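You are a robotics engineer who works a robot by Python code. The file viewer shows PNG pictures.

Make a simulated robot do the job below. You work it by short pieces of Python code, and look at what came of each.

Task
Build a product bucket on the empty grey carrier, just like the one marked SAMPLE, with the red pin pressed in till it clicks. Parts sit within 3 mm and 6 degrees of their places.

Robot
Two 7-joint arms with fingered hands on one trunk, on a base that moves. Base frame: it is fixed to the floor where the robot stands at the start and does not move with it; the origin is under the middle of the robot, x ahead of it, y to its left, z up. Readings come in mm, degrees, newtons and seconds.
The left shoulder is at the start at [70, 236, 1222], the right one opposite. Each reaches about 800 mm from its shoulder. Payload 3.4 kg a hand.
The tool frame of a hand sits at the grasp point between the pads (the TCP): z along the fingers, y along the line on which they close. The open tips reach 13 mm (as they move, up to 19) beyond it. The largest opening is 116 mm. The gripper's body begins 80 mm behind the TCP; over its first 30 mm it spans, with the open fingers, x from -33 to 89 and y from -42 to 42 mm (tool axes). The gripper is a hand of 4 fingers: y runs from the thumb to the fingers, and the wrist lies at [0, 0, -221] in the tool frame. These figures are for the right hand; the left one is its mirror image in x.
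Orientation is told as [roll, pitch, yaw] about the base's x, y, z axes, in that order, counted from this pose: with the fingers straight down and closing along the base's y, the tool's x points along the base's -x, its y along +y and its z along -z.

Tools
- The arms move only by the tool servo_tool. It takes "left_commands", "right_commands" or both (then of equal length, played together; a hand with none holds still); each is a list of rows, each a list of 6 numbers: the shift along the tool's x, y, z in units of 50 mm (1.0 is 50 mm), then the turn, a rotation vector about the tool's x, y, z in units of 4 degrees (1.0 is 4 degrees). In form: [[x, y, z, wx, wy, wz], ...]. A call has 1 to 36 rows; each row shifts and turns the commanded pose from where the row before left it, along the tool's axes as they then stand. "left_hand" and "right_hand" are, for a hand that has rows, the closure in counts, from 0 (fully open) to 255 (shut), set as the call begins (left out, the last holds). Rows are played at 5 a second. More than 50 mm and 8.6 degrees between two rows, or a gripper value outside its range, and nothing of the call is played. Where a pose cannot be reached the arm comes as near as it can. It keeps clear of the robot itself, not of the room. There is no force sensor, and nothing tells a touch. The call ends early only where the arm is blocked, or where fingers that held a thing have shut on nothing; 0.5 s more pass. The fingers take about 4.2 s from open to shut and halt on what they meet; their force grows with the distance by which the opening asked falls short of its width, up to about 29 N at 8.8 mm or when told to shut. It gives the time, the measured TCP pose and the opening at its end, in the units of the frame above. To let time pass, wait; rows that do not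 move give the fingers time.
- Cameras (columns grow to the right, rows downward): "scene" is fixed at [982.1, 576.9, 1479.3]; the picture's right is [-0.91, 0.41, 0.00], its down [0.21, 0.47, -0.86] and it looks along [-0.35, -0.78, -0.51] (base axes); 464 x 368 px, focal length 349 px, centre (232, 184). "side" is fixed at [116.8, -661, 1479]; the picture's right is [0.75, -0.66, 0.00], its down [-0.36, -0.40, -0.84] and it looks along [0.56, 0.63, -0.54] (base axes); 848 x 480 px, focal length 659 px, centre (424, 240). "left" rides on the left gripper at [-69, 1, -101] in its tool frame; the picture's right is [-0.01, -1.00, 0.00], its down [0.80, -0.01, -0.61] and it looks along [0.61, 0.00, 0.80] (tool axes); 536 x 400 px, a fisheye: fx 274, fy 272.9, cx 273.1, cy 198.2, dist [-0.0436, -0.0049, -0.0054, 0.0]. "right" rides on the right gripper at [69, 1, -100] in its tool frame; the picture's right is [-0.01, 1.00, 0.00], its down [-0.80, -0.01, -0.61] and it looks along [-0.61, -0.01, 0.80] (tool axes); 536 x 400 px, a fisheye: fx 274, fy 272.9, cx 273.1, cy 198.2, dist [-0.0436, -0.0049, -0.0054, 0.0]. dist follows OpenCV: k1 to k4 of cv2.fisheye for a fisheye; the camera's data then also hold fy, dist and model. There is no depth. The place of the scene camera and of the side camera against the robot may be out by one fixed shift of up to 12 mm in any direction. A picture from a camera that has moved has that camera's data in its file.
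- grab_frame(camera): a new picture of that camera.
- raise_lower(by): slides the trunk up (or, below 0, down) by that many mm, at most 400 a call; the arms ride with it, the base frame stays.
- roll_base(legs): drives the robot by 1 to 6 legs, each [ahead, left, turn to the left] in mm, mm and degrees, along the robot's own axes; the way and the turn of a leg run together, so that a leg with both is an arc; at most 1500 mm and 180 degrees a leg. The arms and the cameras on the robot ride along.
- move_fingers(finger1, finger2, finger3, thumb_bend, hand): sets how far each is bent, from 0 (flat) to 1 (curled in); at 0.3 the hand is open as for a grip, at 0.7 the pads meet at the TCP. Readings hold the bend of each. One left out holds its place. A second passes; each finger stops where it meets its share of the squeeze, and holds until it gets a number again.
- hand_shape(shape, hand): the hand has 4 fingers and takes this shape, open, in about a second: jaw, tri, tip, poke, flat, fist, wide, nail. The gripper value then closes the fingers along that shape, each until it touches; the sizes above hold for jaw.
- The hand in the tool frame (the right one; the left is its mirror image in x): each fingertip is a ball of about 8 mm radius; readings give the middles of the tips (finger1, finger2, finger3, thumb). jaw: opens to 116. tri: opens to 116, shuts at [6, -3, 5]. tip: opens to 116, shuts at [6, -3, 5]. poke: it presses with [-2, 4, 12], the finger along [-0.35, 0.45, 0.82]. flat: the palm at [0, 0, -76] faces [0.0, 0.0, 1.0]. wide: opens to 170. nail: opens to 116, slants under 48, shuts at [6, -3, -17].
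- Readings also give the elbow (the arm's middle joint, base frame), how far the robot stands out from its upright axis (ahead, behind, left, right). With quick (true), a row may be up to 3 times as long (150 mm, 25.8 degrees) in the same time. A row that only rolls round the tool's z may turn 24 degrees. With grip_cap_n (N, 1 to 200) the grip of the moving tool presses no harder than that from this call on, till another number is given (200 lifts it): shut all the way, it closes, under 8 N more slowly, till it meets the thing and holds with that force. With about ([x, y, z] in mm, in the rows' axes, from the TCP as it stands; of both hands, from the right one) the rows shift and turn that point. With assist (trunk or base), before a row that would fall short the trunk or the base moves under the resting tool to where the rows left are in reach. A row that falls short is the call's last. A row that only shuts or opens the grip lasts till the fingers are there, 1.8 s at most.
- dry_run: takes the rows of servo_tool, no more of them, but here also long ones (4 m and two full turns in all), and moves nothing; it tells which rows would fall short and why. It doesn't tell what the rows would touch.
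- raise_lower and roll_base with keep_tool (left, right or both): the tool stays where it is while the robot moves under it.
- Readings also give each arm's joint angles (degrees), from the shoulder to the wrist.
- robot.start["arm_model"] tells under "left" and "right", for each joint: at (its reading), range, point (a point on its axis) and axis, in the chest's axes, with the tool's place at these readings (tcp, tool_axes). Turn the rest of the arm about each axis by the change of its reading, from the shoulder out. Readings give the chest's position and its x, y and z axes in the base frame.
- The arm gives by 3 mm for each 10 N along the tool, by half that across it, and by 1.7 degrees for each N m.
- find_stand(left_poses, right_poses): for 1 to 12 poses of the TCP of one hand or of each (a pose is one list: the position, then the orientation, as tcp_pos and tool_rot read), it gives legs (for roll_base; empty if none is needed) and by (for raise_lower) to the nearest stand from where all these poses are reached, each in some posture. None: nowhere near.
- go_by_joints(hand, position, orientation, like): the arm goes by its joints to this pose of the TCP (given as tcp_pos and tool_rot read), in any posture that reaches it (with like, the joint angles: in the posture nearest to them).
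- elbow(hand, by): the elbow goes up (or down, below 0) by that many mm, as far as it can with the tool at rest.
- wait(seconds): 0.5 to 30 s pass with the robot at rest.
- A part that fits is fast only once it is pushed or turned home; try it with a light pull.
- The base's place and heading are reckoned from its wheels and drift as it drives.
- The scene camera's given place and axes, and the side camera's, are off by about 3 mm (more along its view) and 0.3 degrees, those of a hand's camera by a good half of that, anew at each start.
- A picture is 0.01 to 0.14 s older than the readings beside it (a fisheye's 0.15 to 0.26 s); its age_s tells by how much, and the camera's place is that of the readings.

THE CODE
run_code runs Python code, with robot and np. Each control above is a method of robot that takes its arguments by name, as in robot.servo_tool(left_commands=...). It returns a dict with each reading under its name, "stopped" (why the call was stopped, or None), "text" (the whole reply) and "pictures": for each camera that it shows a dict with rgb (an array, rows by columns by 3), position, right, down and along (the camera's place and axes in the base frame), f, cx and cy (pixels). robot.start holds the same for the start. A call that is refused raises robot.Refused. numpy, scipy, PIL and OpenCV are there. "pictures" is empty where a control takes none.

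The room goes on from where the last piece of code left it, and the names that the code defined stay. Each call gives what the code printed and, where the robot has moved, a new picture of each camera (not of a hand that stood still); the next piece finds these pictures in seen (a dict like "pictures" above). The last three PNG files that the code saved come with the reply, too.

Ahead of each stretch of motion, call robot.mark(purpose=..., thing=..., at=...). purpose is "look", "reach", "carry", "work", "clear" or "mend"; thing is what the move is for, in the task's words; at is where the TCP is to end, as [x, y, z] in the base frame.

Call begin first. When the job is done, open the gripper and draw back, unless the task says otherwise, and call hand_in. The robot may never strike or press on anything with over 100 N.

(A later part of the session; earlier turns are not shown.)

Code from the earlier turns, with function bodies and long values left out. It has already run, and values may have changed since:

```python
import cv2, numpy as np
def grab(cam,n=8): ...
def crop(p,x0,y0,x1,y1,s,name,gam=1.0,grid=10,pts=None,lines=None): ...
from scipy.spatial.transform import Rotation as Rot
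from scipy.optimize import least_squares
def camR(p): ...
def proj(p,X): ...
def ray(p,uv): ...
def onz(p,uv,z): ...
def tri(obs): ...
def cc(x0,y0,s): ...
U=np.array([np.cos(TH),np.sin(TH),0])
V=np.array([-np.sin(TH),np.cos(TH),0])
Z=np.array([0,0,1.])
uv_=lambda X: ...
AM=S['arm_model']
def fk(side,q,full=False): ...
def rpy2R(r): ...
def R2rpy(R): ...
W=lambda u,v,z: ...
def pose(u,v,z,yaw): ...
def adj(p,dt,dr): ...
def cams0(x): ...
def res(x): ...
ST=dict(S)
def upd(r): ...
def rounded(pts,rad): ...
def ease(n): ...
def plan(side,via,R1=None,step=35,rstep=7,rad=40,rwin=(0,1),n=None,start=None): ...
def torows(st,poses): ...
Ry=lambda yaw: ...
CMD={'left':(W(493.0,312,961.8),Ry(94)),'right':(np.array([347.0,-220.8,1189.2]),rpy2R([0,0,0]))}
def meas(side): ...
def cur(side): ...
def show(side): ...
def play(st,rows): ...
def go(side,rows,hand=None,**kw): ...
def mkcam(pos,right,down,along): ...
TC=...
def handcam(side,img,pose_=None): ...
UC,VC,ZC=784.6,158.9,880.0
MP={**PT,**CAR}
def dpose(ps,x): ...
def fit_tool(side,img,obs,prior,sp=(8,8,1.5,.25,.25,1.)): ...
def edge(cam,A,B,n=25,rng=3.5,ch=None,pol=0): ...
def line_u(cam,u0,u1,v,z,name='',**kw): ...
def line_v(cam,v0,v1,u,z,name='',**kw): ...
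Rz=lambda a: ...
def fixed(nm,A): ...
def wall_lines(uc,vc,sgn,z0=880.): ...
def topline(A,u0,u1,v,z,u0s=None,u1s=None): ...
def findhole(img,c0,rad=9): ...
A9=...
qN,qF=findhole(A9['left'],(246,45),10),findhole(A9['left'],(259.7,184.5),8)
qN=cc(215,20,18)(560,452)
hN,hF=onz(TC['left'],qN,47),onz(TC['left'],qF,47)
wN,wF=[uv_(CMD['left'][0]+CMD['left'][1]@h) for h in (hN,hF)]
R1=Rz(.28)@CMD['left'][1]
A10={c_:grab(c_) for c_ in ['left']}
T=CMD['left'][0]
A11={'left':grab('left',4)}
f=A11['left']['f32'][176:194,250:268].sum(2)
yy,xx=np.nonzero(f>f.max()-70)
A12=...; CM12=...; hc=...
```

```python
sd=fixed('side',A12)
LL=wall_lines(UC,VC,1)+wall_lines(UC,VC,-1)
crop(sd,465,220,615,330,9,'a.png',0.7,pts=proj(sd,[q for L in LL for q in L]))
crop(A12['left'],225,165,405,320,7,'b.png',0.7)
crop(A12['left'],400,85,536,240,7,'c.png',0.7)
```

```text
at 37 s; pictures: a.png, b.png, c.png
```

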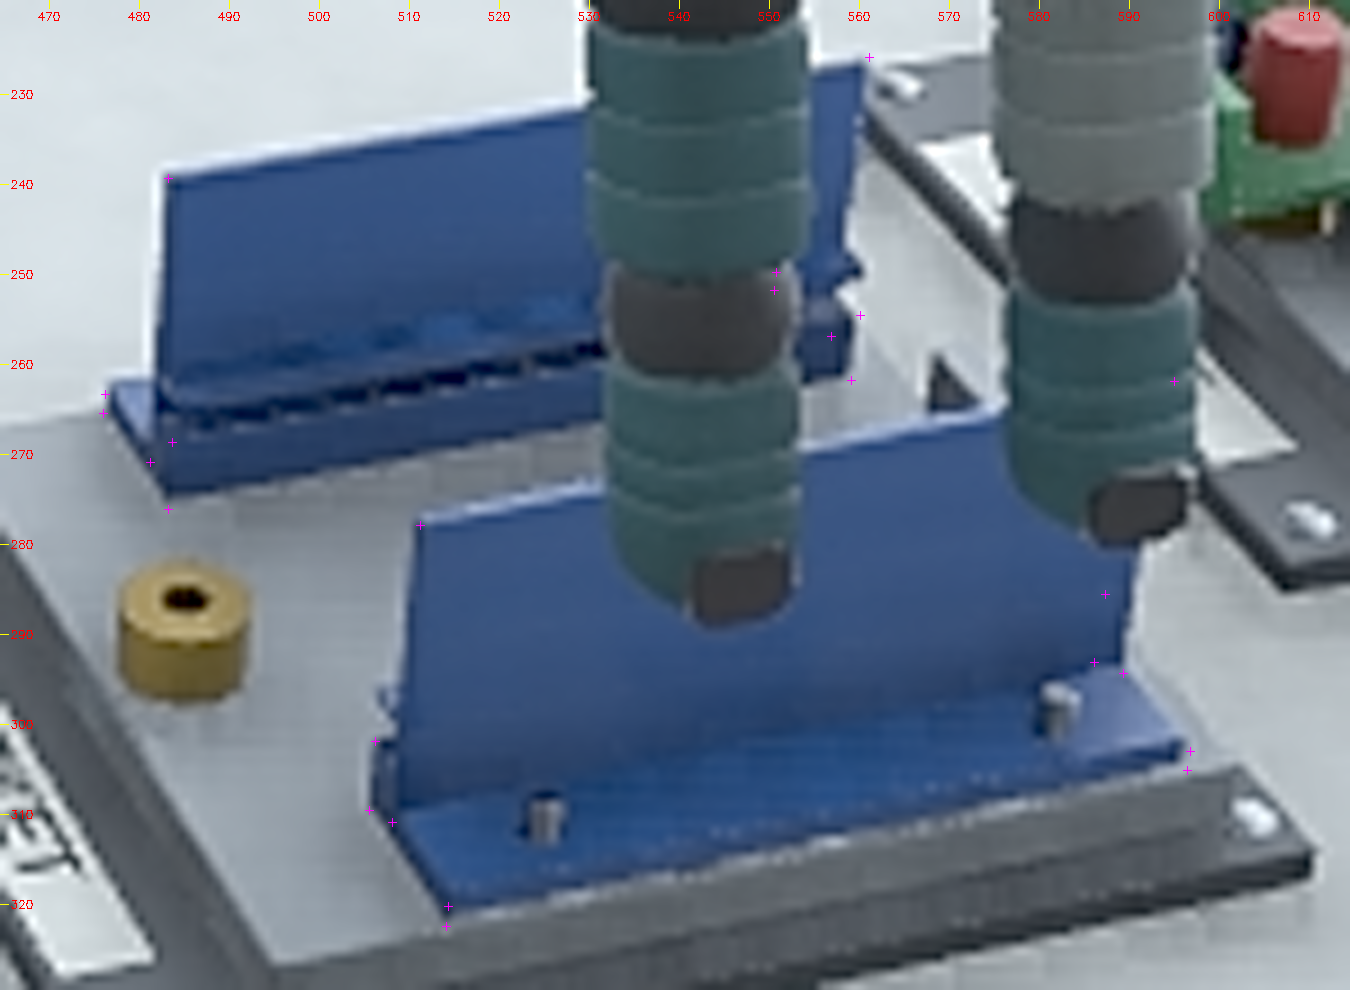

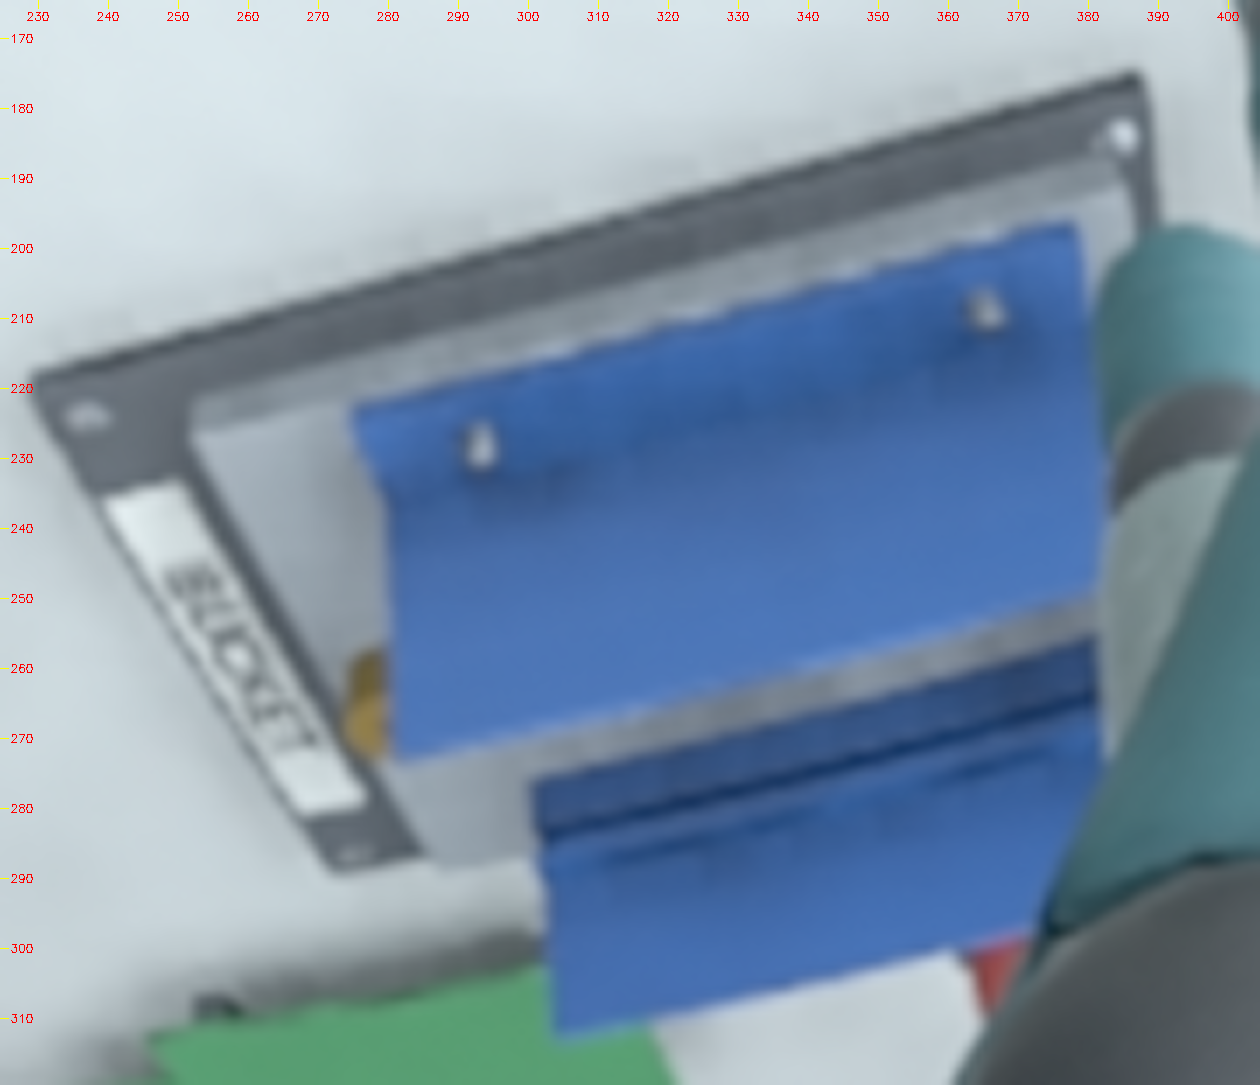

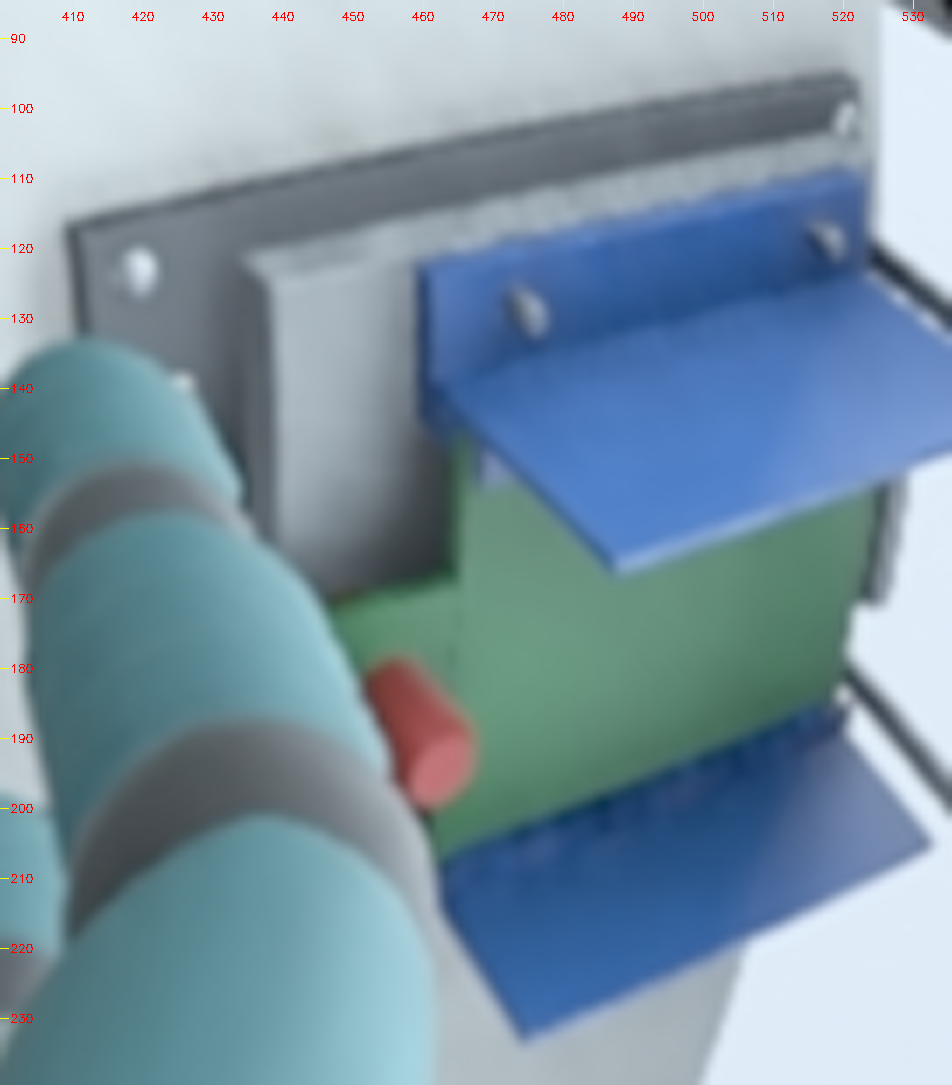

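```python
k1=cc(225,165,7); k2=cc(400,85,7)
o=[('sFL',k1(87,417),.5),('sFR',k1(355,853),.7),('cFL',k1(190,436),.8),('dFL',k1(483,459),.6),('dBL',k1(990,319),.6),('S_sFL',k2(139,271),.6),('S_pin',k2(441,770),.8),('S_L_topF',k2(617,570),.8),('S_R_topF',k2(523,1040),.8),('S_R_topB',k2(935,843),1)]
TL12=fit_tool('left',A12['left'],o,CM12['left'],sp=(1.5,1.5,1.5,.25,.25,.3))
lc=handcam('left',A12['left'],TL12)
def zline(c_,a_,b_,vv,z,**kw):
    e=edge(c_,W(a_,vv,z),W(b_,vv,z),**kw); zs=[]
    for q in e:
        o_,d=ray(c_,q); t=(vv-o_@V)/(d@V); zs.append((o_+t*d)[2])
    return np.round([np.median(zs[:8]),np.median(zs),np.median(zs[-8:])],2)
kw=dict(ch=[1,1,0],rng=2)
print('L  left',zline(lc,725,820,VC+50,942,**kw),'side',zline(sd,724,790,VC+53,942,**kw))
print('R  left',zline(lc,750,800,VC-53,942,**kw),'side',zline(sd,722,746,VC-50,942,**kw),zline(sd,790,815,VC-50,942,**kw))
print('SR left',zline(lc,970,1088,175.1,942,**kw),'side SL',zline(sd,970,1088,281,942,**kw))
k1=cc(300,20,6)
o=[('sFL',k1(975,598),.5),('sFR',k1(599,539),.5),('bush',k1(820,698),.4),('pin',k1(265,1004),.5),('cFR',k1(601,614),.8),('cFL',k1(970,662),.8),('sBR',k1(479,1064),1),('ghole',k1(299,184),.7),('gFL',k1(471,261),.8),('gFR',k1(105,224),.8)]
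TR12=fit_tool('right',A12['right'],o,CM12['right'])
rc=handcam('right',A12['right'],TR12); print('meas',uv_(meas('right')[0]))
for nm,q,z in [('hole',(299,184),880),('FL',(471,261),880),('FR',(105,224),880),('BR',(97,681),880),('BL',(410,693),880),('BR0',(85,658),880),('BL0',(424,668),880),('tabL',(403,107),900.5),('tabR',(243,88),900.5),('neckR',(220,229),880),('neckL',(373,247),880)]: print(nm,uv_(onz(rc,k1(*q),z)))
line_u(rc,595,705,-69,880,'plate R',ch=[1,0,1]);line_u(rc,595,705,29,880,'plate L',ch=[1,0,1]);line_v(rc,-60,20,718,880,'plate back',ch=[1,0,1],rng=5);
crop(sd,405,340,575,440,8,'a.png',0.6)
```

```text
dx [-0.219 -0.385 -0.078 -0.01   0.067  0.017] tool [ 769.957  379.56  1024.922] [ 0.041  0.054 45.917] 
 res [ 0.  -0.4 -0.  -0.2  1.1 -0.4 -0.9  1.6  0.7  2.1  0.3 -1.4 -0.2  2.2 -1.1 -0.7  0.1 -0.4 -0.7 -0. ]
L  left [941.12 941.07 941.16] side [941.51 941.43 941.05]
R  left [941.5  941.57 941.65] side [940.65 940.61 940.62] [940.74 940.77 940.49]
SR left [941.1  941.44 942.07] side SL [940.98 941.04 941.53]
dx [ 0.788 -0.943  2.201  0.046 -0.213 -0.621] tool [ 607.052 -134.817 1191.201] [  0.128  -0.176 -24.221] 
 res [ 0.1 -0.8  0.2 -0.9 -1.   1.3 -0.1  1.4  0.7  0.2  0.2  0.5  0.5  0.3 -0.3 -0.6 -0.  -0.6  0.5 -0.1]
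meas [ 608.46  -132.058 1188.5  ]
hole [575.475 -19.642 880.   ]
FL [590.932  28.691 880.   ]
FR [590.29  -68.722 880.   ]
BR [718.844 -65.001 880.   ]
BL [719.194  26.532 880.   ]
BR0 [711.941 -68.726 880.   ]
BL0 [711.086  29.639 880.   ]
tabL [550.115  -0.165 900.5  ]
tabR [550.244 -40.093 900.5  ]
neckR [589.642 -39.525 880.   ]
neckL [590.518   1.151 880.   ]
plate R v-VC at mid -228.65  angle 0.10  rms 0.36
plate L v-VC at mid -129.87  angle 0.03  rms 0.07
plate back u at mid 719.28  angle -0.16  rms 0.07
at 37 s; pictures: a.png
```

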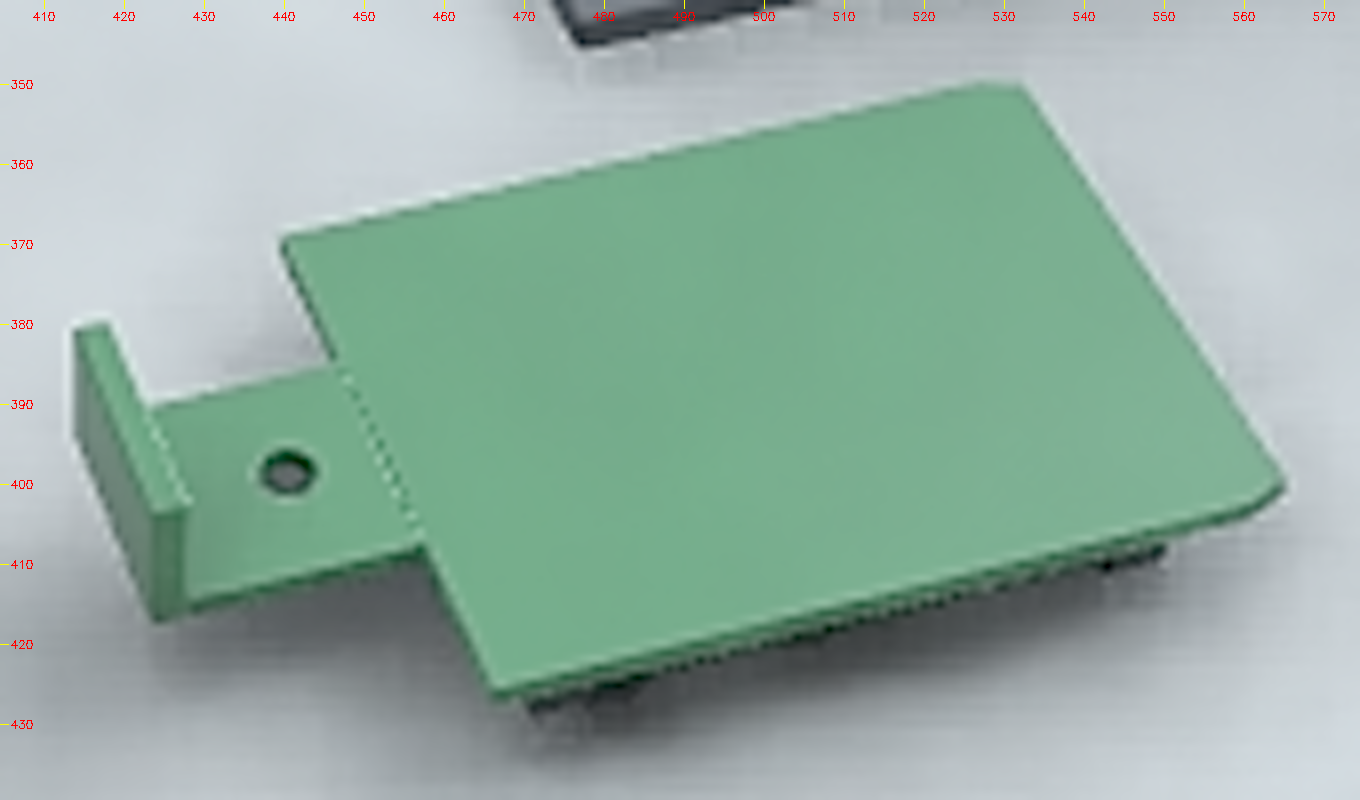

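```python
CMD['right']=(W(608.5,-136.5,1188.7),rpy2R([0.05,0,-24.2]))
robot.mark(purpose='reach',thing='green floor plate, by its tab',at=[float(x) for x in W(547,-16,897)])
rows=plan('right',[W(550,-20.2,1010),W(550,-20.2,928)],Ry(90),rad=70,rwin=(0,.9),rstep=8.4,step=40)
dr=robot.dry_run(right_commands=rows); print(len(rows),dr['text'])
if 'every row is in reach' in dr['text']:
    go('right',rows,hand=185)
    A13={c_:grab(c_) for c_ in ['right','side']}; CM13=dict(CMD)
    hc=handcam('right',A13['right']); pp=proj(hc,[MP[k] for k in MP])
    crop(A13['right'],170,80,380,270,6,'a.png',0.7,grid=10,pts=np.vstack([pp,proj(TC['right'],ST['right_fingertips'])]))
    crop(A13['right'],0,0,536,400,2,'b.png',0.7,grid=50,pts=pp)
```

```text
15 every row is in reach
right fingertips at the last pose, as now bent (base frame): [[423.0, -230.0, 924.0], [438.0, -195.0, 924.0], [559.0, -248.0, 924.0], [544.0, -282.0, 924.0]]
right t 40.9 None meas [544.779 -18.35  929.6  ] [-0.1, 0.2, 66.5] cmd [550.  -20.2 928. ] [ 0.   0.  65.9] w 30.5 
   q [-66.1, 146.8, 52.9, 138.1, -93.6, 60.1, 99.3] tips [[18.9, 24.4, 4.6], [-18.4, 23.8, 5.3], [-18.9, -23.8, 5.1], [19.4, -24.0, 4.7]] chest [273.1, -29.2, 1221.3]
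at 41 s; pictures: scene, right, side, a.png, b.png
```

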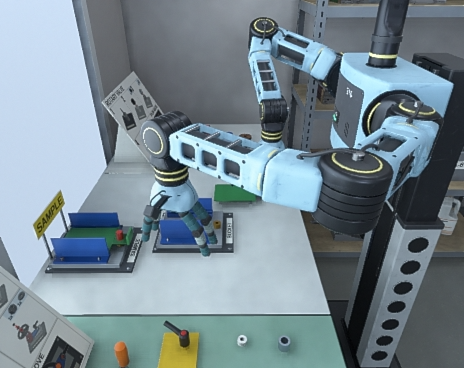

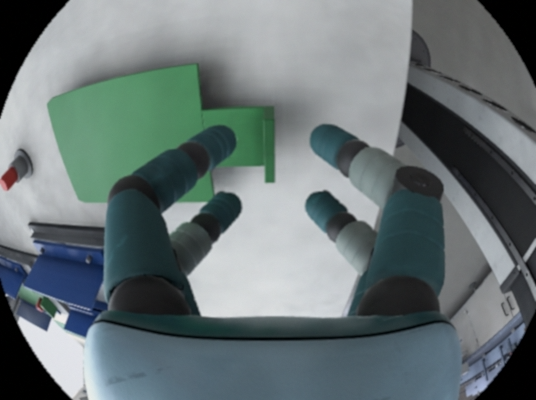

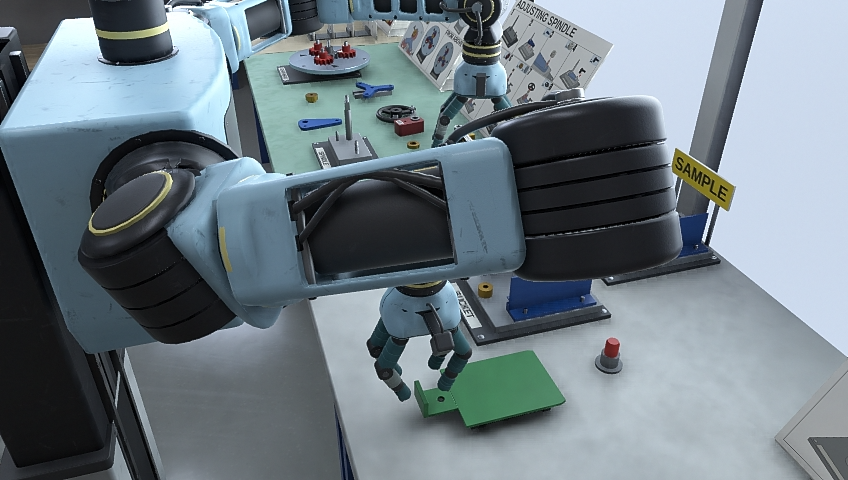

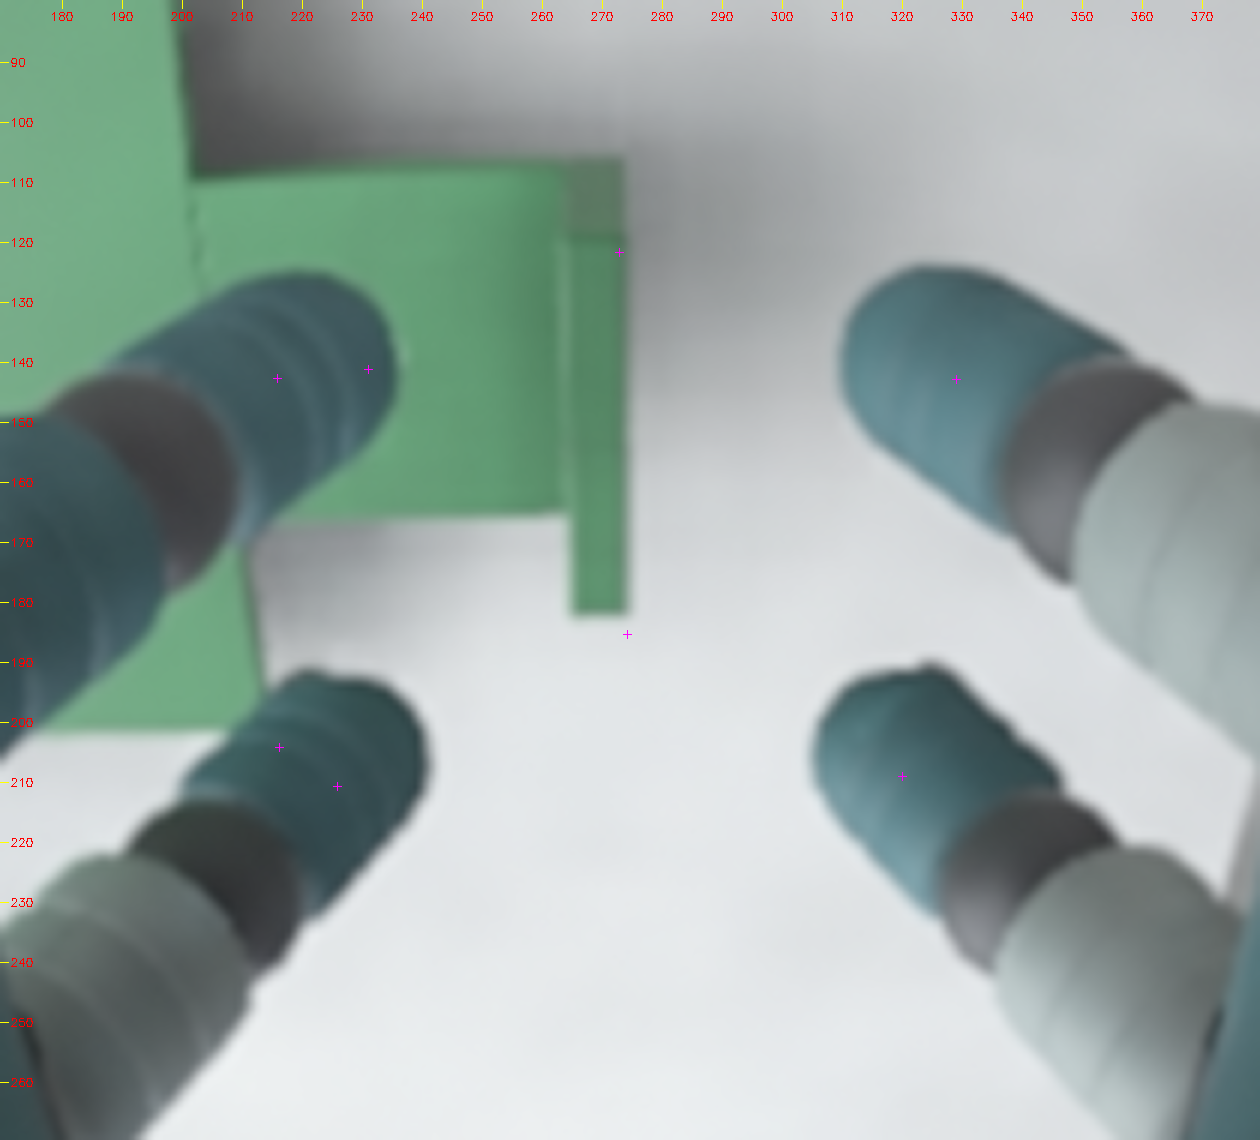

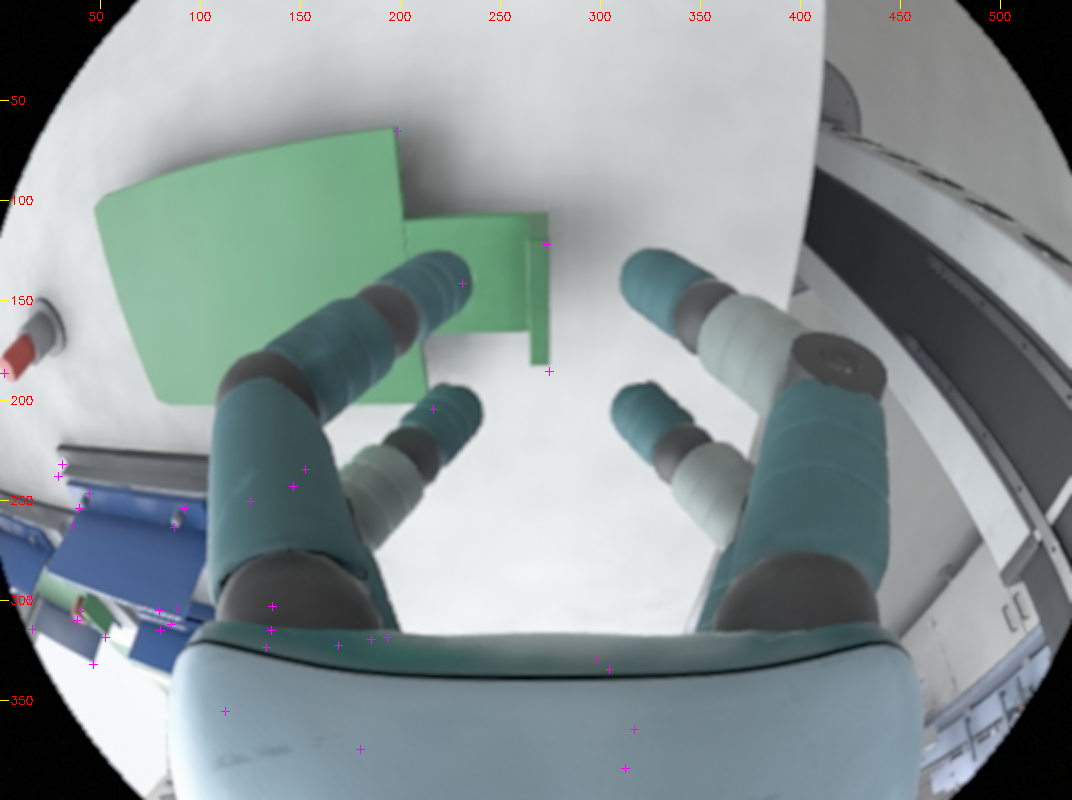

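```python
print(ST['text'])
def Rt(yaw,pitch=0,roll=0): return Rot.from_rotvec(U*np.radians(roll)).as_matrix()@Rot.from_rotvec(-V*np.radians(pitch)).as_matrix()@Ry(yaw)
def drypath(side,poses,**kw):
    r=robot.dry_run(**{side+'_commands':torows(CMD[side],poses)},**kw); print(r['text']); return r
seq=[(W(552,-21,896),Rt(90)),(W(552,-10,925),Rt(90,6)),(W(540,159,925),Rt(90,6)),(W(600,159,914),Rt(90,6)),(W(680,159,914),Rt(90,0)),(W(680,159,970),Rt(90,0)),(W(814,9,970),Rt(90)),(W(814,9,900),Rt(90)),(W(814,9,980),Rt(90)),(W(686,159,980),Rt(0)),(W(686,159,915),Rt(0))]
for n in (1,2,3,5,8,11): print('--',n); drypath('right',seq[:n])
```

```text
time_s: 40.9
left_tcp_pos: [853.7, 40.2, 1025.8]
left_tool_rot: [0.3, -0.2, 46.5]
left_grip_width: 115.5
left_shape: jaw
left_bend: [0.3, 0.3, 0.3, 0.26]
left_fingertips: [[-18.6, 65.8, 4.9], [18.8, 65.7, 4.9], [19.0, -65.8, 3.9], [-19.2, -66.0, 4.9]]
left_joint angles: [93.3, 56.7, -89.8, 92.3, -88.2, 93.1, 15.6]
left_elbow: [672.3, 283.2, 1233.5]
right_tcp_pos: [489.8, -239.2, 929.6]
right_tool_rot: [-0.1, 0.2, 66.5]
right_grip_width: 30.5
right_shape: jaw
right_bend: [0.59, 0.59, 0.59, 0.59]
right_fingertips: [[18.9, 24.4, 4.6], [-18.4, 23.8, 5.3], [-18.9, -23.8, 5.1], [19.4, -24.0, 4.7]]
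right_joint angles: [-66.1, 146.8, 52.9, 138.1, -93.6, 60.1, 99.3]
right_elbow: [393.9, -484.5, 1301.6]
right joints allow a turn about the tool's z of: [70.0, -270.0]
trunk travel left (down, up): [-728.0, 212.0]
robot x, y, heading: [268.2, -28.5, -23.7]
stands out: [589.0, 263.0, 514.0, 439.0]
chest position: [273.1, -29.2, 1221.3]
chest axes: [[0.9166, -0.3998, -0.0027], [0.3998, 0.9166, -0.0006], [0.0027, -0.0005, 1.0]]
-- 1
right hand would fall short: row 1 (row 1: joint 1, 2 at its end (1 is at the shoulder); short by 26.0 mm and 0.0 degrees; another posture of the arm reaches the last pose; with assist the robot looks for a place from which the rows are in reach)
right fingertips at the last pose, as now bent (base frame): [[463.0, -248.0, 892.0], [478.0, -213.0, 892.0], [522.0, -232.0, 892.0], [507.0, -267.0, 892.0]]
-- 2
right hand would fall short: row 1 (row 1: joint 1, 2 at its end (1 is at the shoulder); short by 26.0 mm and 0.0 degrees; another posture of the arm reaches the last pose; with assist the robot looks for a place from which the rows are in reach)
right fingertips at the last pose, as now bent (base frame): [[468.0, -238.0, 918.0], [483.0, -203.0, 918.0], [527.0, -222.0, 923.0], [512.0, -257.0, 923.0]]
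-- 3
right hand would fall short: row 1, 2, 3 (row 1: joint 1, 2 at its end (1 is at the shoulder); short by 26.0 mm and 0.0 degrees; another posture of the arm reaches the last pose; with assist the robot looks for a place from which the rows are in reach)
right fingertips at the last pose, as now bent (base frame): [[524.0, -78.0, 918.0], [539.0, -44.0, 918.0], [583.0, -63.0, 923.0], [568.0, -98.0, 923.0]]
-- 5
right hand would fall short: row 1, 2, 3, 4, 5 (row 1: joint 1, 2 at its end (1 is at the shoulder); short by 26.0 mm and 0.0 degrees; another posture of the arm reaches the last pose; with assist the robot looks for a place from which the rows are in reach)
right fingertips at the last pose, as now bent (base frame): [[652.0, -134.0, 910.0], [667.0, -99.0, 910.0], [711.0, -118.0, 910.0], [696.0, -153.0, 910.0]]
-- 8
right hand would fall short: row 1, 2, 3, 4, 5, 6, 7, 8 (row 1: joint 1, 2 at its end (1 is at the shoulder); short by 26.0 mm and 0.0 degrees; another posture of the arm reaches the last pose; with assist the robot looks for a place from which the rows are in reach)
right fingertips at the last pose, as now bent (base frame): [[715.0, -325.0, 896.0], [730.0, -290.0, 896.0], [774.0, -309.0, 896.0], [759.0, -344.0, 896.0]]
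-- 11
right hand would fall short: row 1, 2, 3, 4, 5, 6, 7, 8, 9, 10, 11 (row 1: joint 1, 2 at its end (1 is at the shoulder); short by 26.0 mm and 0.0 degrees; another posture of the arm reaches the last pose; with assist the robot looks for a place from which the rows are in reach)
right fingertips at the last pose, as now bent (base frame): [[679.0, -99.0, 911.0], [714.0, -114.0, 911.0], [695.0, -158.0, 911.0], [660.0, -143.0, 911.0]]
at 41 s; pictures: scene, side
```

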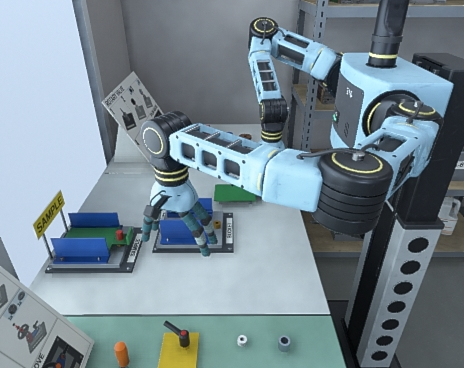

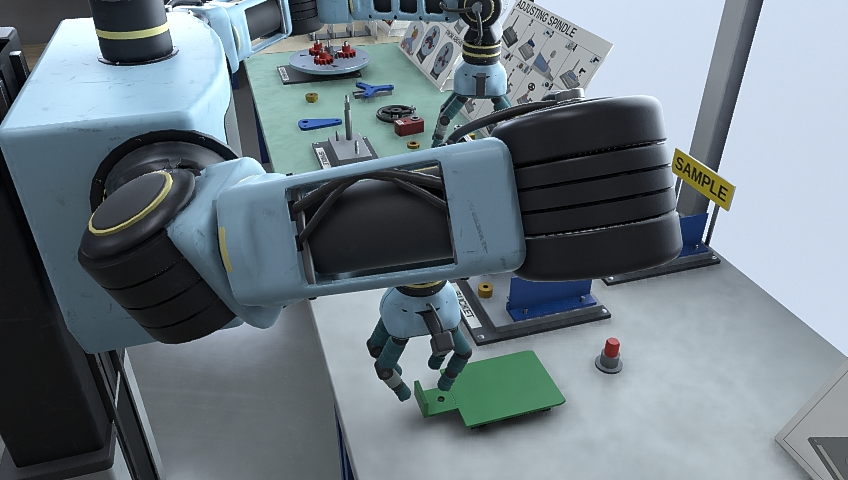

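```python
def chest(): return np.array(ST['chest position']),np.array(ST['chest axes'])
def fkb(side,q):
    c_,Rc=chest(); p,R,pts=fk(side,q,True); return c_+Rc.T@p,Rc.T@R,c_+pts@Rc
q0=np.array(ST['right_joint angles']); print(fkb('right',q0)[0],meas('right')[0])
def ik(side,T,R,qg,w=1e-3):
    lim=np.array(AM[side]['range'])
    def res(q):
        p,Q,_=fkb(side,q); return np.r_[p-T,Rot.from_matrix(Q.T@R).as_rotvec()*200,w*(q-qg)]
    so=least_squares(res,np.clip(qg,lim[:,0]+1,lim[:,1]-1),bounds=(lim[:,0],lim[:,1])); return so.x,np.linalg.norm(so.fun[:6])
Tm,Rm=meas('right')
for st,en in [((0,0,0),(0,0,0)),((0,0,50),(0,0,50)),((0,-60,55),(0,0,50)),((20,-100,55),(0,0,50))]:
    qa,ea=ik('right',Tm+W(*st),Rm,q0)
    for qg in ([114,33,-127,138,-94,60,99],[90,50,-80,138,-100,80,80],[70,50,-70,138,-100,90,80]):
        qb,eb=ik('right',Tm+W(*en),Rm,np.array(qg,float),w=.02)
        pa=[fkb('right',qa+(qb-qa)*t) for t in np.linspace(0,1,21)]; Pp=np.array([uv_(x[0]) for x in pa])
        print(st,np.round(qa),round(ea,1),np.round(qb),round(eb,1),'min',Pp.min(0).round(),'max',Pp.max(0).round(),'tilt',round(max(np.degrees(np.arccos(-x[1][2,2].clip(-1,1))) for x in pa)))
for T,R in seq:
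    q,e=ik('right',T,R,np.array([95,30,-95,100,-90,80,70.]),w=.02); print(uv_(T),q.round(),round(e,1))
```

```text
[ 489.228 -237.85   927.965] [ 489.8 -239.2  929.6]
(0, 0, 0) [-66. 146.  53. 138. -93.  60.  99.] 0.0 [ 114.   34. -127.  138.  -93.   60.   99.] 0.0 min [ 532. -216.  930.] max [619.  45. 976.] tilt 33
(0, 0, 0) [-66. 146.  53. 138. -93.  60.  99.] 0.0 [  79.   45.  -96.  138. -106.   87.   94.] 0.0 min [ 545. -245.  927.] max [613. -18. 967.] tilt 14
(0, 0, 0) [-66. 146.  53. 138. -93.  60.  99.] 0.0 [  64.   45.  -83.  138. -111.   96.   91.] 0.0 min [ 545. -253.  917.] max [611. -18. 964.] tilt 15
(0, 0, 50) [-60. 142.  59. 140. -83.  65.  94.] 0.0 [ 120.   38. -121.  140.  -83.   65.   94.] 0.0 min [ 535. -183.  980.] max [ 614.   36. 1032.] tilt 34
(0, 0, 50) [-60. 142.  59. 140. -83.  65.  94.] 0.0 [ 85.  45. -90. 140. -95.  90.  95.] 0.0 min [ 545. -209.  980.] max [ 606.  -17. 1011.] tilt 17
(0, 0, 50) [-60. 142.  59. 140. -83.  65.  94.] 0.0 [  70.   44.  -77.  140. -100.  100.   93.] 0.0 min [ 545. -218.  972.] max [ 604.  -18. 1008.] tilt 12
(0, -60, 55) [-31. 147.  30. 144. -68.  46.  75.] 5.6 [ 120.   38. -121.  140.  -83.   65.   94.] 0.0 min [ 533. -162.  980.] max [ 611.   35. 1043.] tilt 39
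(0, -60, 55) [-31. 147.  30. 144. -68.  46.  75.] 5.6 [ 85.  45. -90. 140. -95.  90.  95.] 0.0 min [ 545. -181.  980.] max [ 592.  -17. 1020.] tilt 21
(0, -60, 55) [-31. 147.  30. 144. -68.  46.  75.] 5.6 [  70.   44.  -77.  140. -100.  100.   93.] 0.0 min [ 545. -186.  979.] max [ 587.  -18. 1015.] tilt 16
(20, -100, 55) [-53. 114.  49. 144. -87.  75.  72.] 0.0 [ 120.   38. -121.  140.  -83.   65.   94.] 0.0 min [ 525. -157.  980.] max [ 587.   45. 1029.] tilt 34
(20, -100, 55) [-53. 114.  49. 144. -87.  75.  72.] 0.0 [ 85.  45. -90. 140. -95.  90.  95.] 0.0 min [ 544. -179.  980.] max [574. -13. 989.] tilt 19
(20, -100, 55) [-53. 114.  49. 144. -87.  75.  72.] 0.0 [  70.   44.  -77.  140. -100.  100.   93.] 0.0 min [ 545. -187.  970.] max [572. -18. 987.] tilt 15
[552. -21. 896.] [  85.   43. -108.  135. -109.   77.   95.] 0.0
[552. -10. 925.] [  88.   41. -106.  140. -111.   81.  101.] 0.0
[540. 159. 925.] [  87.    2. -102.  113. -103.   82.  113.] 0.0
[600. 159. 914.] [  86.    4. -102.  103. -102.   80.  102.] 0.0
[680. 159. 914.] [  86.    2. -100.   82.  -93.   79.   81.] 0.0
[680. 159. 970.] [ 91.   3. -97.  84. -88.  84.  81.] 0.0
[814.   9. 970.] [ 90.  18. -96.  68. -87.  84.  51.] 0.0
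[814.   9. 900.] [ 84.  16. -99.  65. -91.  77.  49.] 0.0
[814.   9. 980.] [ 91.  18. -96.  69. -87.  85.  51.] 0.0
[686. 159. 980.] [ 94.   3. -98.  83. -85.  83. 170.] 0.0
[686. 159. 915.] [ 85.   2. -99.  80. -94.  80. 169.] 0.0
at 41 s; pictures: none, as the robot has not moved
```

```python
k1=cc(170,80,6)
hc=handcam('right',A13['right'],CM13['right'])
for nm,q,z in [('tabR',(598,234),900.5),('tabL',(600,616),900.5),('neckL',(560,514),880),('neckR',(560,170),880)]: print(nm,uv_(onz(hc,k1(*q),z)))
Tm,Rm=meas('right'); rot13=list(ST['right_tool_rot'])
tgt=Tm+W(2.5,-.5,40)
robot.mark(purpose='mend',thing='right arm posture (shoulder at its limit), to reach the green plate',at=[float(x) for x in tgt])
go('right',plan('right',[CMD['right'][0]+Z*40],step=22))
r=upd(robot.go_by_joints(hand='right',position=[float(x) for x in tgt],orientation=[0,0,66.5],like=[95,43,-101,140,-94,80,95])); print(r['text'])
CMD['right']=(W(552,-21,968.5),Ry(90))
A14={c_:grab(c_) for c_ in ['right','side']}; CM14=dict(CMD)
hc=handcam('right',A14['right']); pp=proj(hc,[MP[k] for k in MP])
crop(A14['right'],170,40,380,230,6,'a.png',0.7,grid=10,pts=np.vstack([pp,proj(TC['right'],ST['right_fingertips'])]))
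```

```text
tabR [551.34  -41.397 900.5  ]
tabL [551.759  -3.252 900.5  ]
neckL [556.167  -2.38  880.   ]
neckR [555.177 -40.359 880.   ]
right t 41.9 None meas [545.682 -18.165 968.9  ] [-0.1, 0.2, 66.5] cmd [550.  -20.2 968. ] [ 0.   0.  65.9] w 30.5 
   q [-60.4, 143.8, 57.0, 139.9, -84.9, 63.3, 95.6] tips [[18.9, 24.4, 4.6], [-18.4, 23.8, 5.3], [-18.9, -23.8, 5.1], [19.4, -24.0, 4.7]] chest [273.1, -29.3, 1221.3]
time_s: 46.2
left_tcp_pos: [853.6, 40.1, 1025.7]
left_tool_rot: [0.3, -0.2, 46.5]
left_grip_width: 115.5
left_shape: jaw
left_bend: [0.3, 0.3, 0.3, 0.26]
left_fingertips: [[-18.6, 65.8, 4.9], [18.8, 65.7, 4.9], [19.0, -65.8, 3.9], [-19.2, -66.0, 4.9]]
left_joint angles: [93.3, 56.7, -89.8, 92.3, -88.3, 93.1, 15.6]
left_elbow: [672.3, 283.2, 1233.5]
right_tcp_pos: [492.1, -241.6, 969.2]
right_tool_rot: [-0.2, -0.1, 66.5]
right_grip_width: 30.5
right_shape: jaw
right_bend: [0.59, 0.59, 0.59, 0.59]
right_fingertips: [[18.9, 24.4, 4.6], [-18.4, 23.8, 5.3], [-18.9, -23.8, 5.1], [19.4, -24.0, 4.7]]
right_joint angles: [93.3, 44.8, -100.1, 139.9, -94.8, 83.2, 95.1]
right_elbow: [365.4, -519.0, 1228.4]
trunk travel left (down, up): [-728.0, 212.0]
robot x, y, heading: [268.2, -28.5, -23.7]
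stands out: [589.0, 263.0, 514.0, 473.0]
chest position: [273.0, -29.3, 1221.3]
chest axes: [[0.9166, -0.3998, -0.0026], [0.3998, 0.9166, -0.0005], [0.0026, -0.0006, 1.0]]
at 46 s; pictures: scene, right, side, a.png
```

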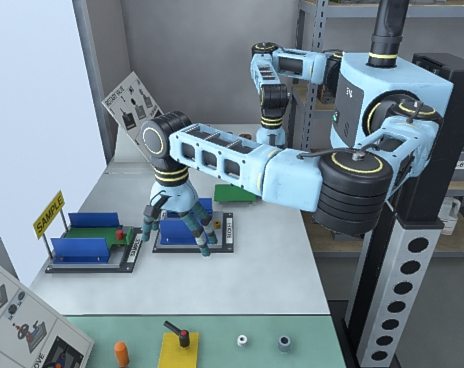

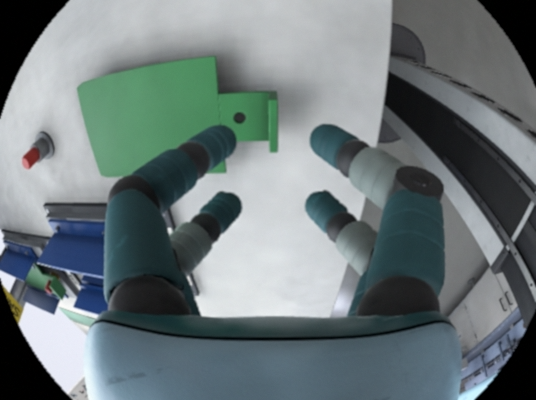

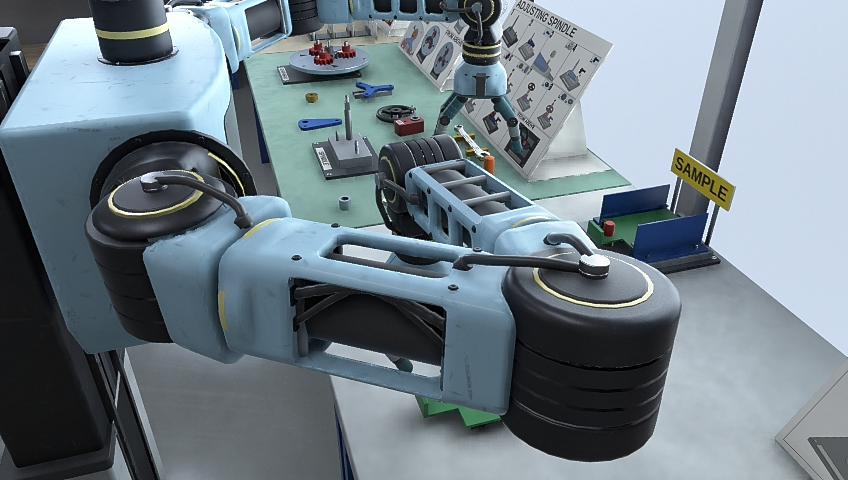

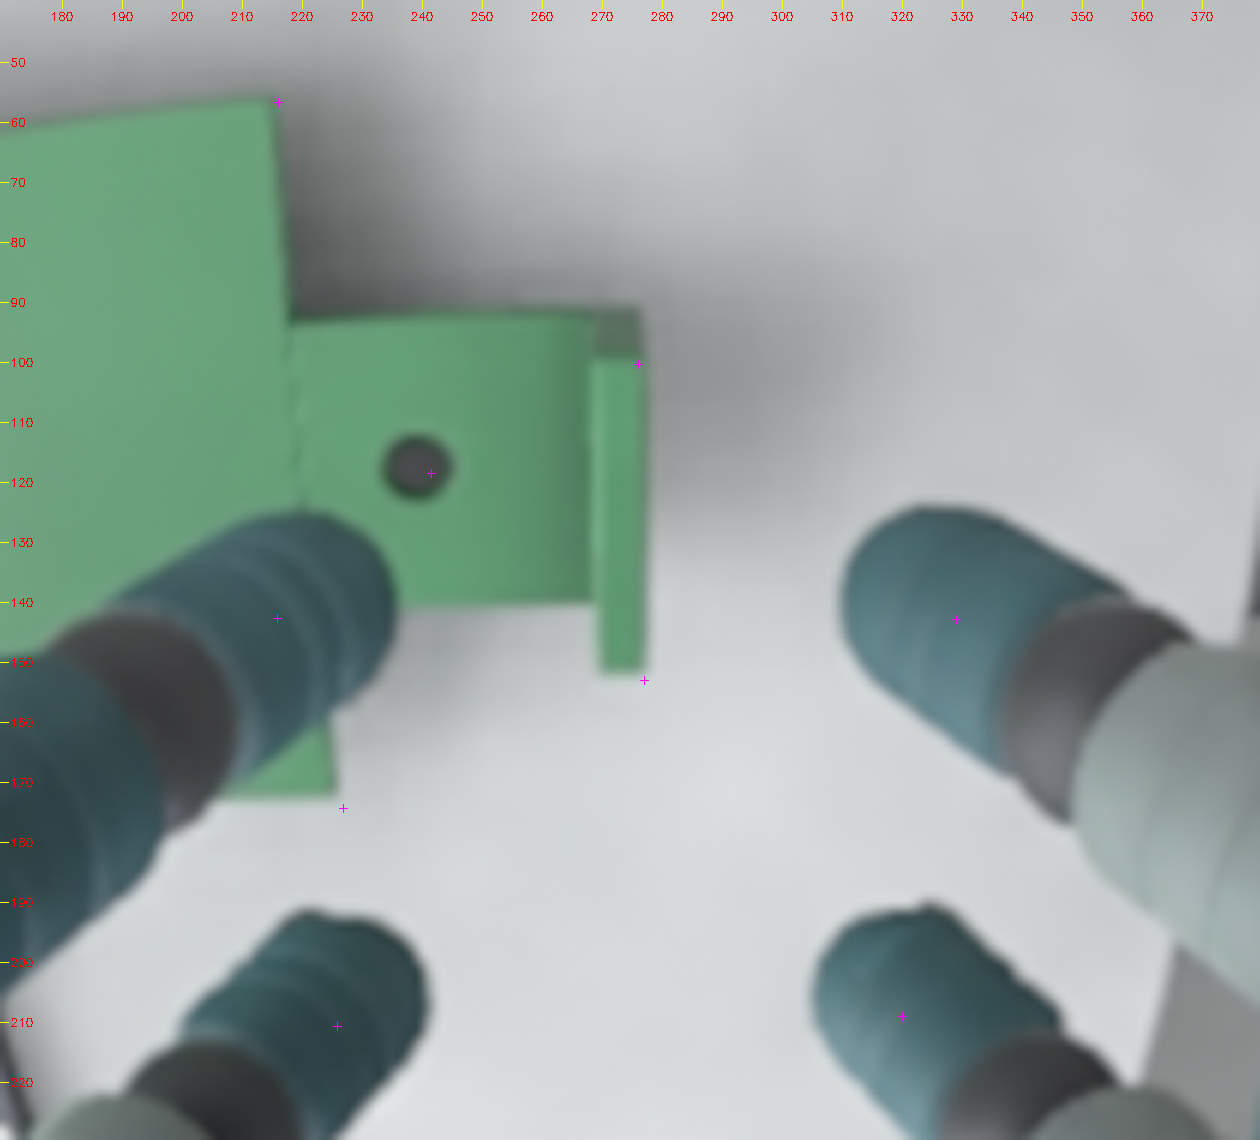

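```python
TC['right']['position']=np.array([69.2,0.9,-102.4])
k1=cc(170,80,6); k2=cc(170,40,6)
for A,CM,k,qs in [(A13,CM13,k1,[(598,234),(600,616),(560,514),(560,170)]),(A14,CM14,k2,[(620,358),(622,673),(585,603),(585,321),(417,468)])]:
    hc=handcam('right',A['right'],CM['right'])
    for nm,q,z in zip(['tabR','tabL','neckL','neckR','hole'],qs,[900.5,900.5,880,880,880]): print(nm,uv_(onz(hc,k(*q),z)))
    line_u(hc,595,705,-69,877,'plate R bottom',ch=[1,0,1]);line_u(hc,693,708,29,880,'plate L',ch=[1,0,1]);line_u(hc,594,604,29,880,'plate L',ch=[1,0,1]);line_v(hc,-60,20,719,880,'plate back',ch=[1,0,1],rng=4);line_v(hc,-66,-44,591,880,'plate front',ch=[-1,2,-1],rng=3)
print(plan('right',[W(551,-21,896)],step=25)[0]); drypath('right',seq);
```

```text
tabR [551.484 -40.698 900.5  ]
tabL [551.911  -1.834 900.5  ]
neckL [556.384  -1.172 880.   ]
neckR [555.377 -39.767 880.   ]
plate R bottom v-VC at mid -228.44  angle 0.29  rms 0.83
plate L v-VC at mid -130.65  angle -0.08  rms 0.01
plate L v-VC at mid -130.07  angle -11.50  rms 1.89
plate back u at mid 720.20  angle -0.20  rms 0.07
plate front u at mid 591.28  angle -0.29  rms 0.06
tabR [551.692 -39.917 900.5  ]
tabL [551.815  -1.214 900.5  ]
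neckL [556.532  -0.773 880.   ]
neckR [555.854 -38.667 880.   ]
hole [576.889 -20.001 880.   ]
plate R bottom v-VC at mid -229.07  angle -0.87  rms 0.80
plate L v-VC at mid -129.31  angle -13.61  rms 1.46
plate L v-VC at mid -130.65  angle -0.13  rms 0.01
plate back u at mid 719.75  angle 0.12  rms 0.04
plate front u at mid 591.22  angle 0.57  rms 0.04
[-4.0979372535653916e-16, 0.0019098300562503303, 0.13846267907816354, 0.0, 0.0, 0.0]
every row is in reach
right fingertips at the last pose, as now bent (base frame): [[679.0, -99.0, 911.0], [714.0, -115.0, 911.0], [694.0, -159.0, 911.0], [660.0, -143.0, 911.0]]
at 46 s; pictures: scene, side
```

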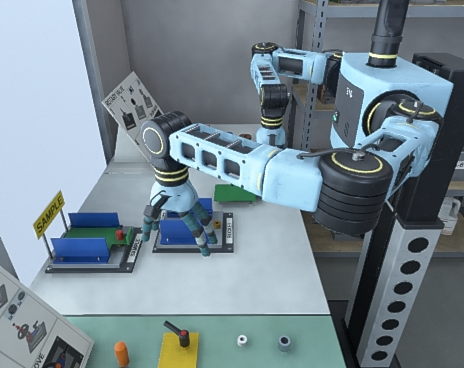

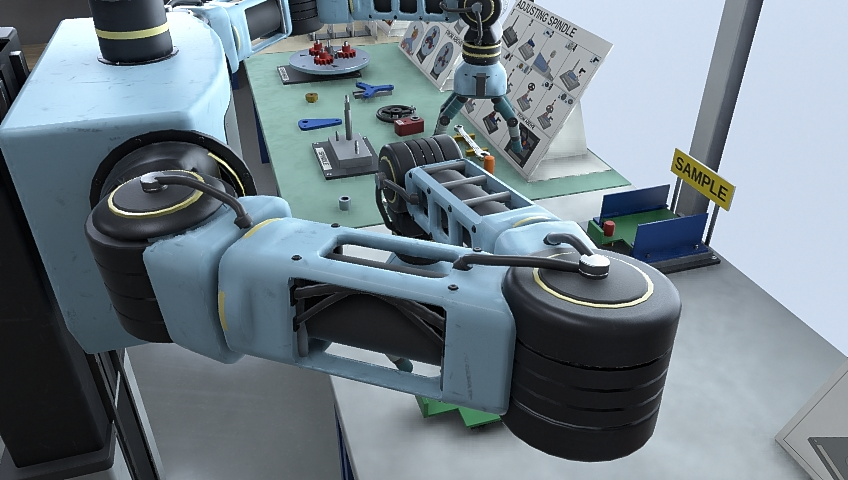

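```python
OFF=W(-3.8,1.5,.7)
robot.mark(purpose='reach',thing='green floor plate, by its tab',at=[float(x) for x in W(551.7,-20.5,896)+OFF])
go('right',plan('right',[W(551.7,-20.5,896)],step=25))
A15={c_:grab(c_) for c_ in ['right','left']}; CM15=dict(CMD)
hc=handcam('right',A15['right'])
tabm=[W(551.7+a_,-20.5+b_,z_) for a_ in(-3,3) for b_ in(-19.5,19.5) for z_ in(880,900.5)]
crop(A15['right'],190,100,360,250,7,'a.png',0.7,grid=10,pts=np.vstack([proj(hc,tabm),proj(TC['right'],ST['right_fingertips'])]))
```

```text
right t 47.7 None meas [546.91  -17.725 898.2  ] [0.1, 0.2, 66.4] cmd [551.7 -20.5 896. ] [ 0.   0.  65.9] w 30.5 
   q [84.6, 42.7, -108.4, 135.7, -109.0, 77.8, 95.7] tips [[18.9, 24.4, 4.6], [-18.4, 23.8, 5.3], [-18.9, -23.8, 5.1], [19.4, -24.0, 4.7]] chest [273.1, -29.2, 1221.3]
at 48 s; pictures: scene, right, side, a.png
```

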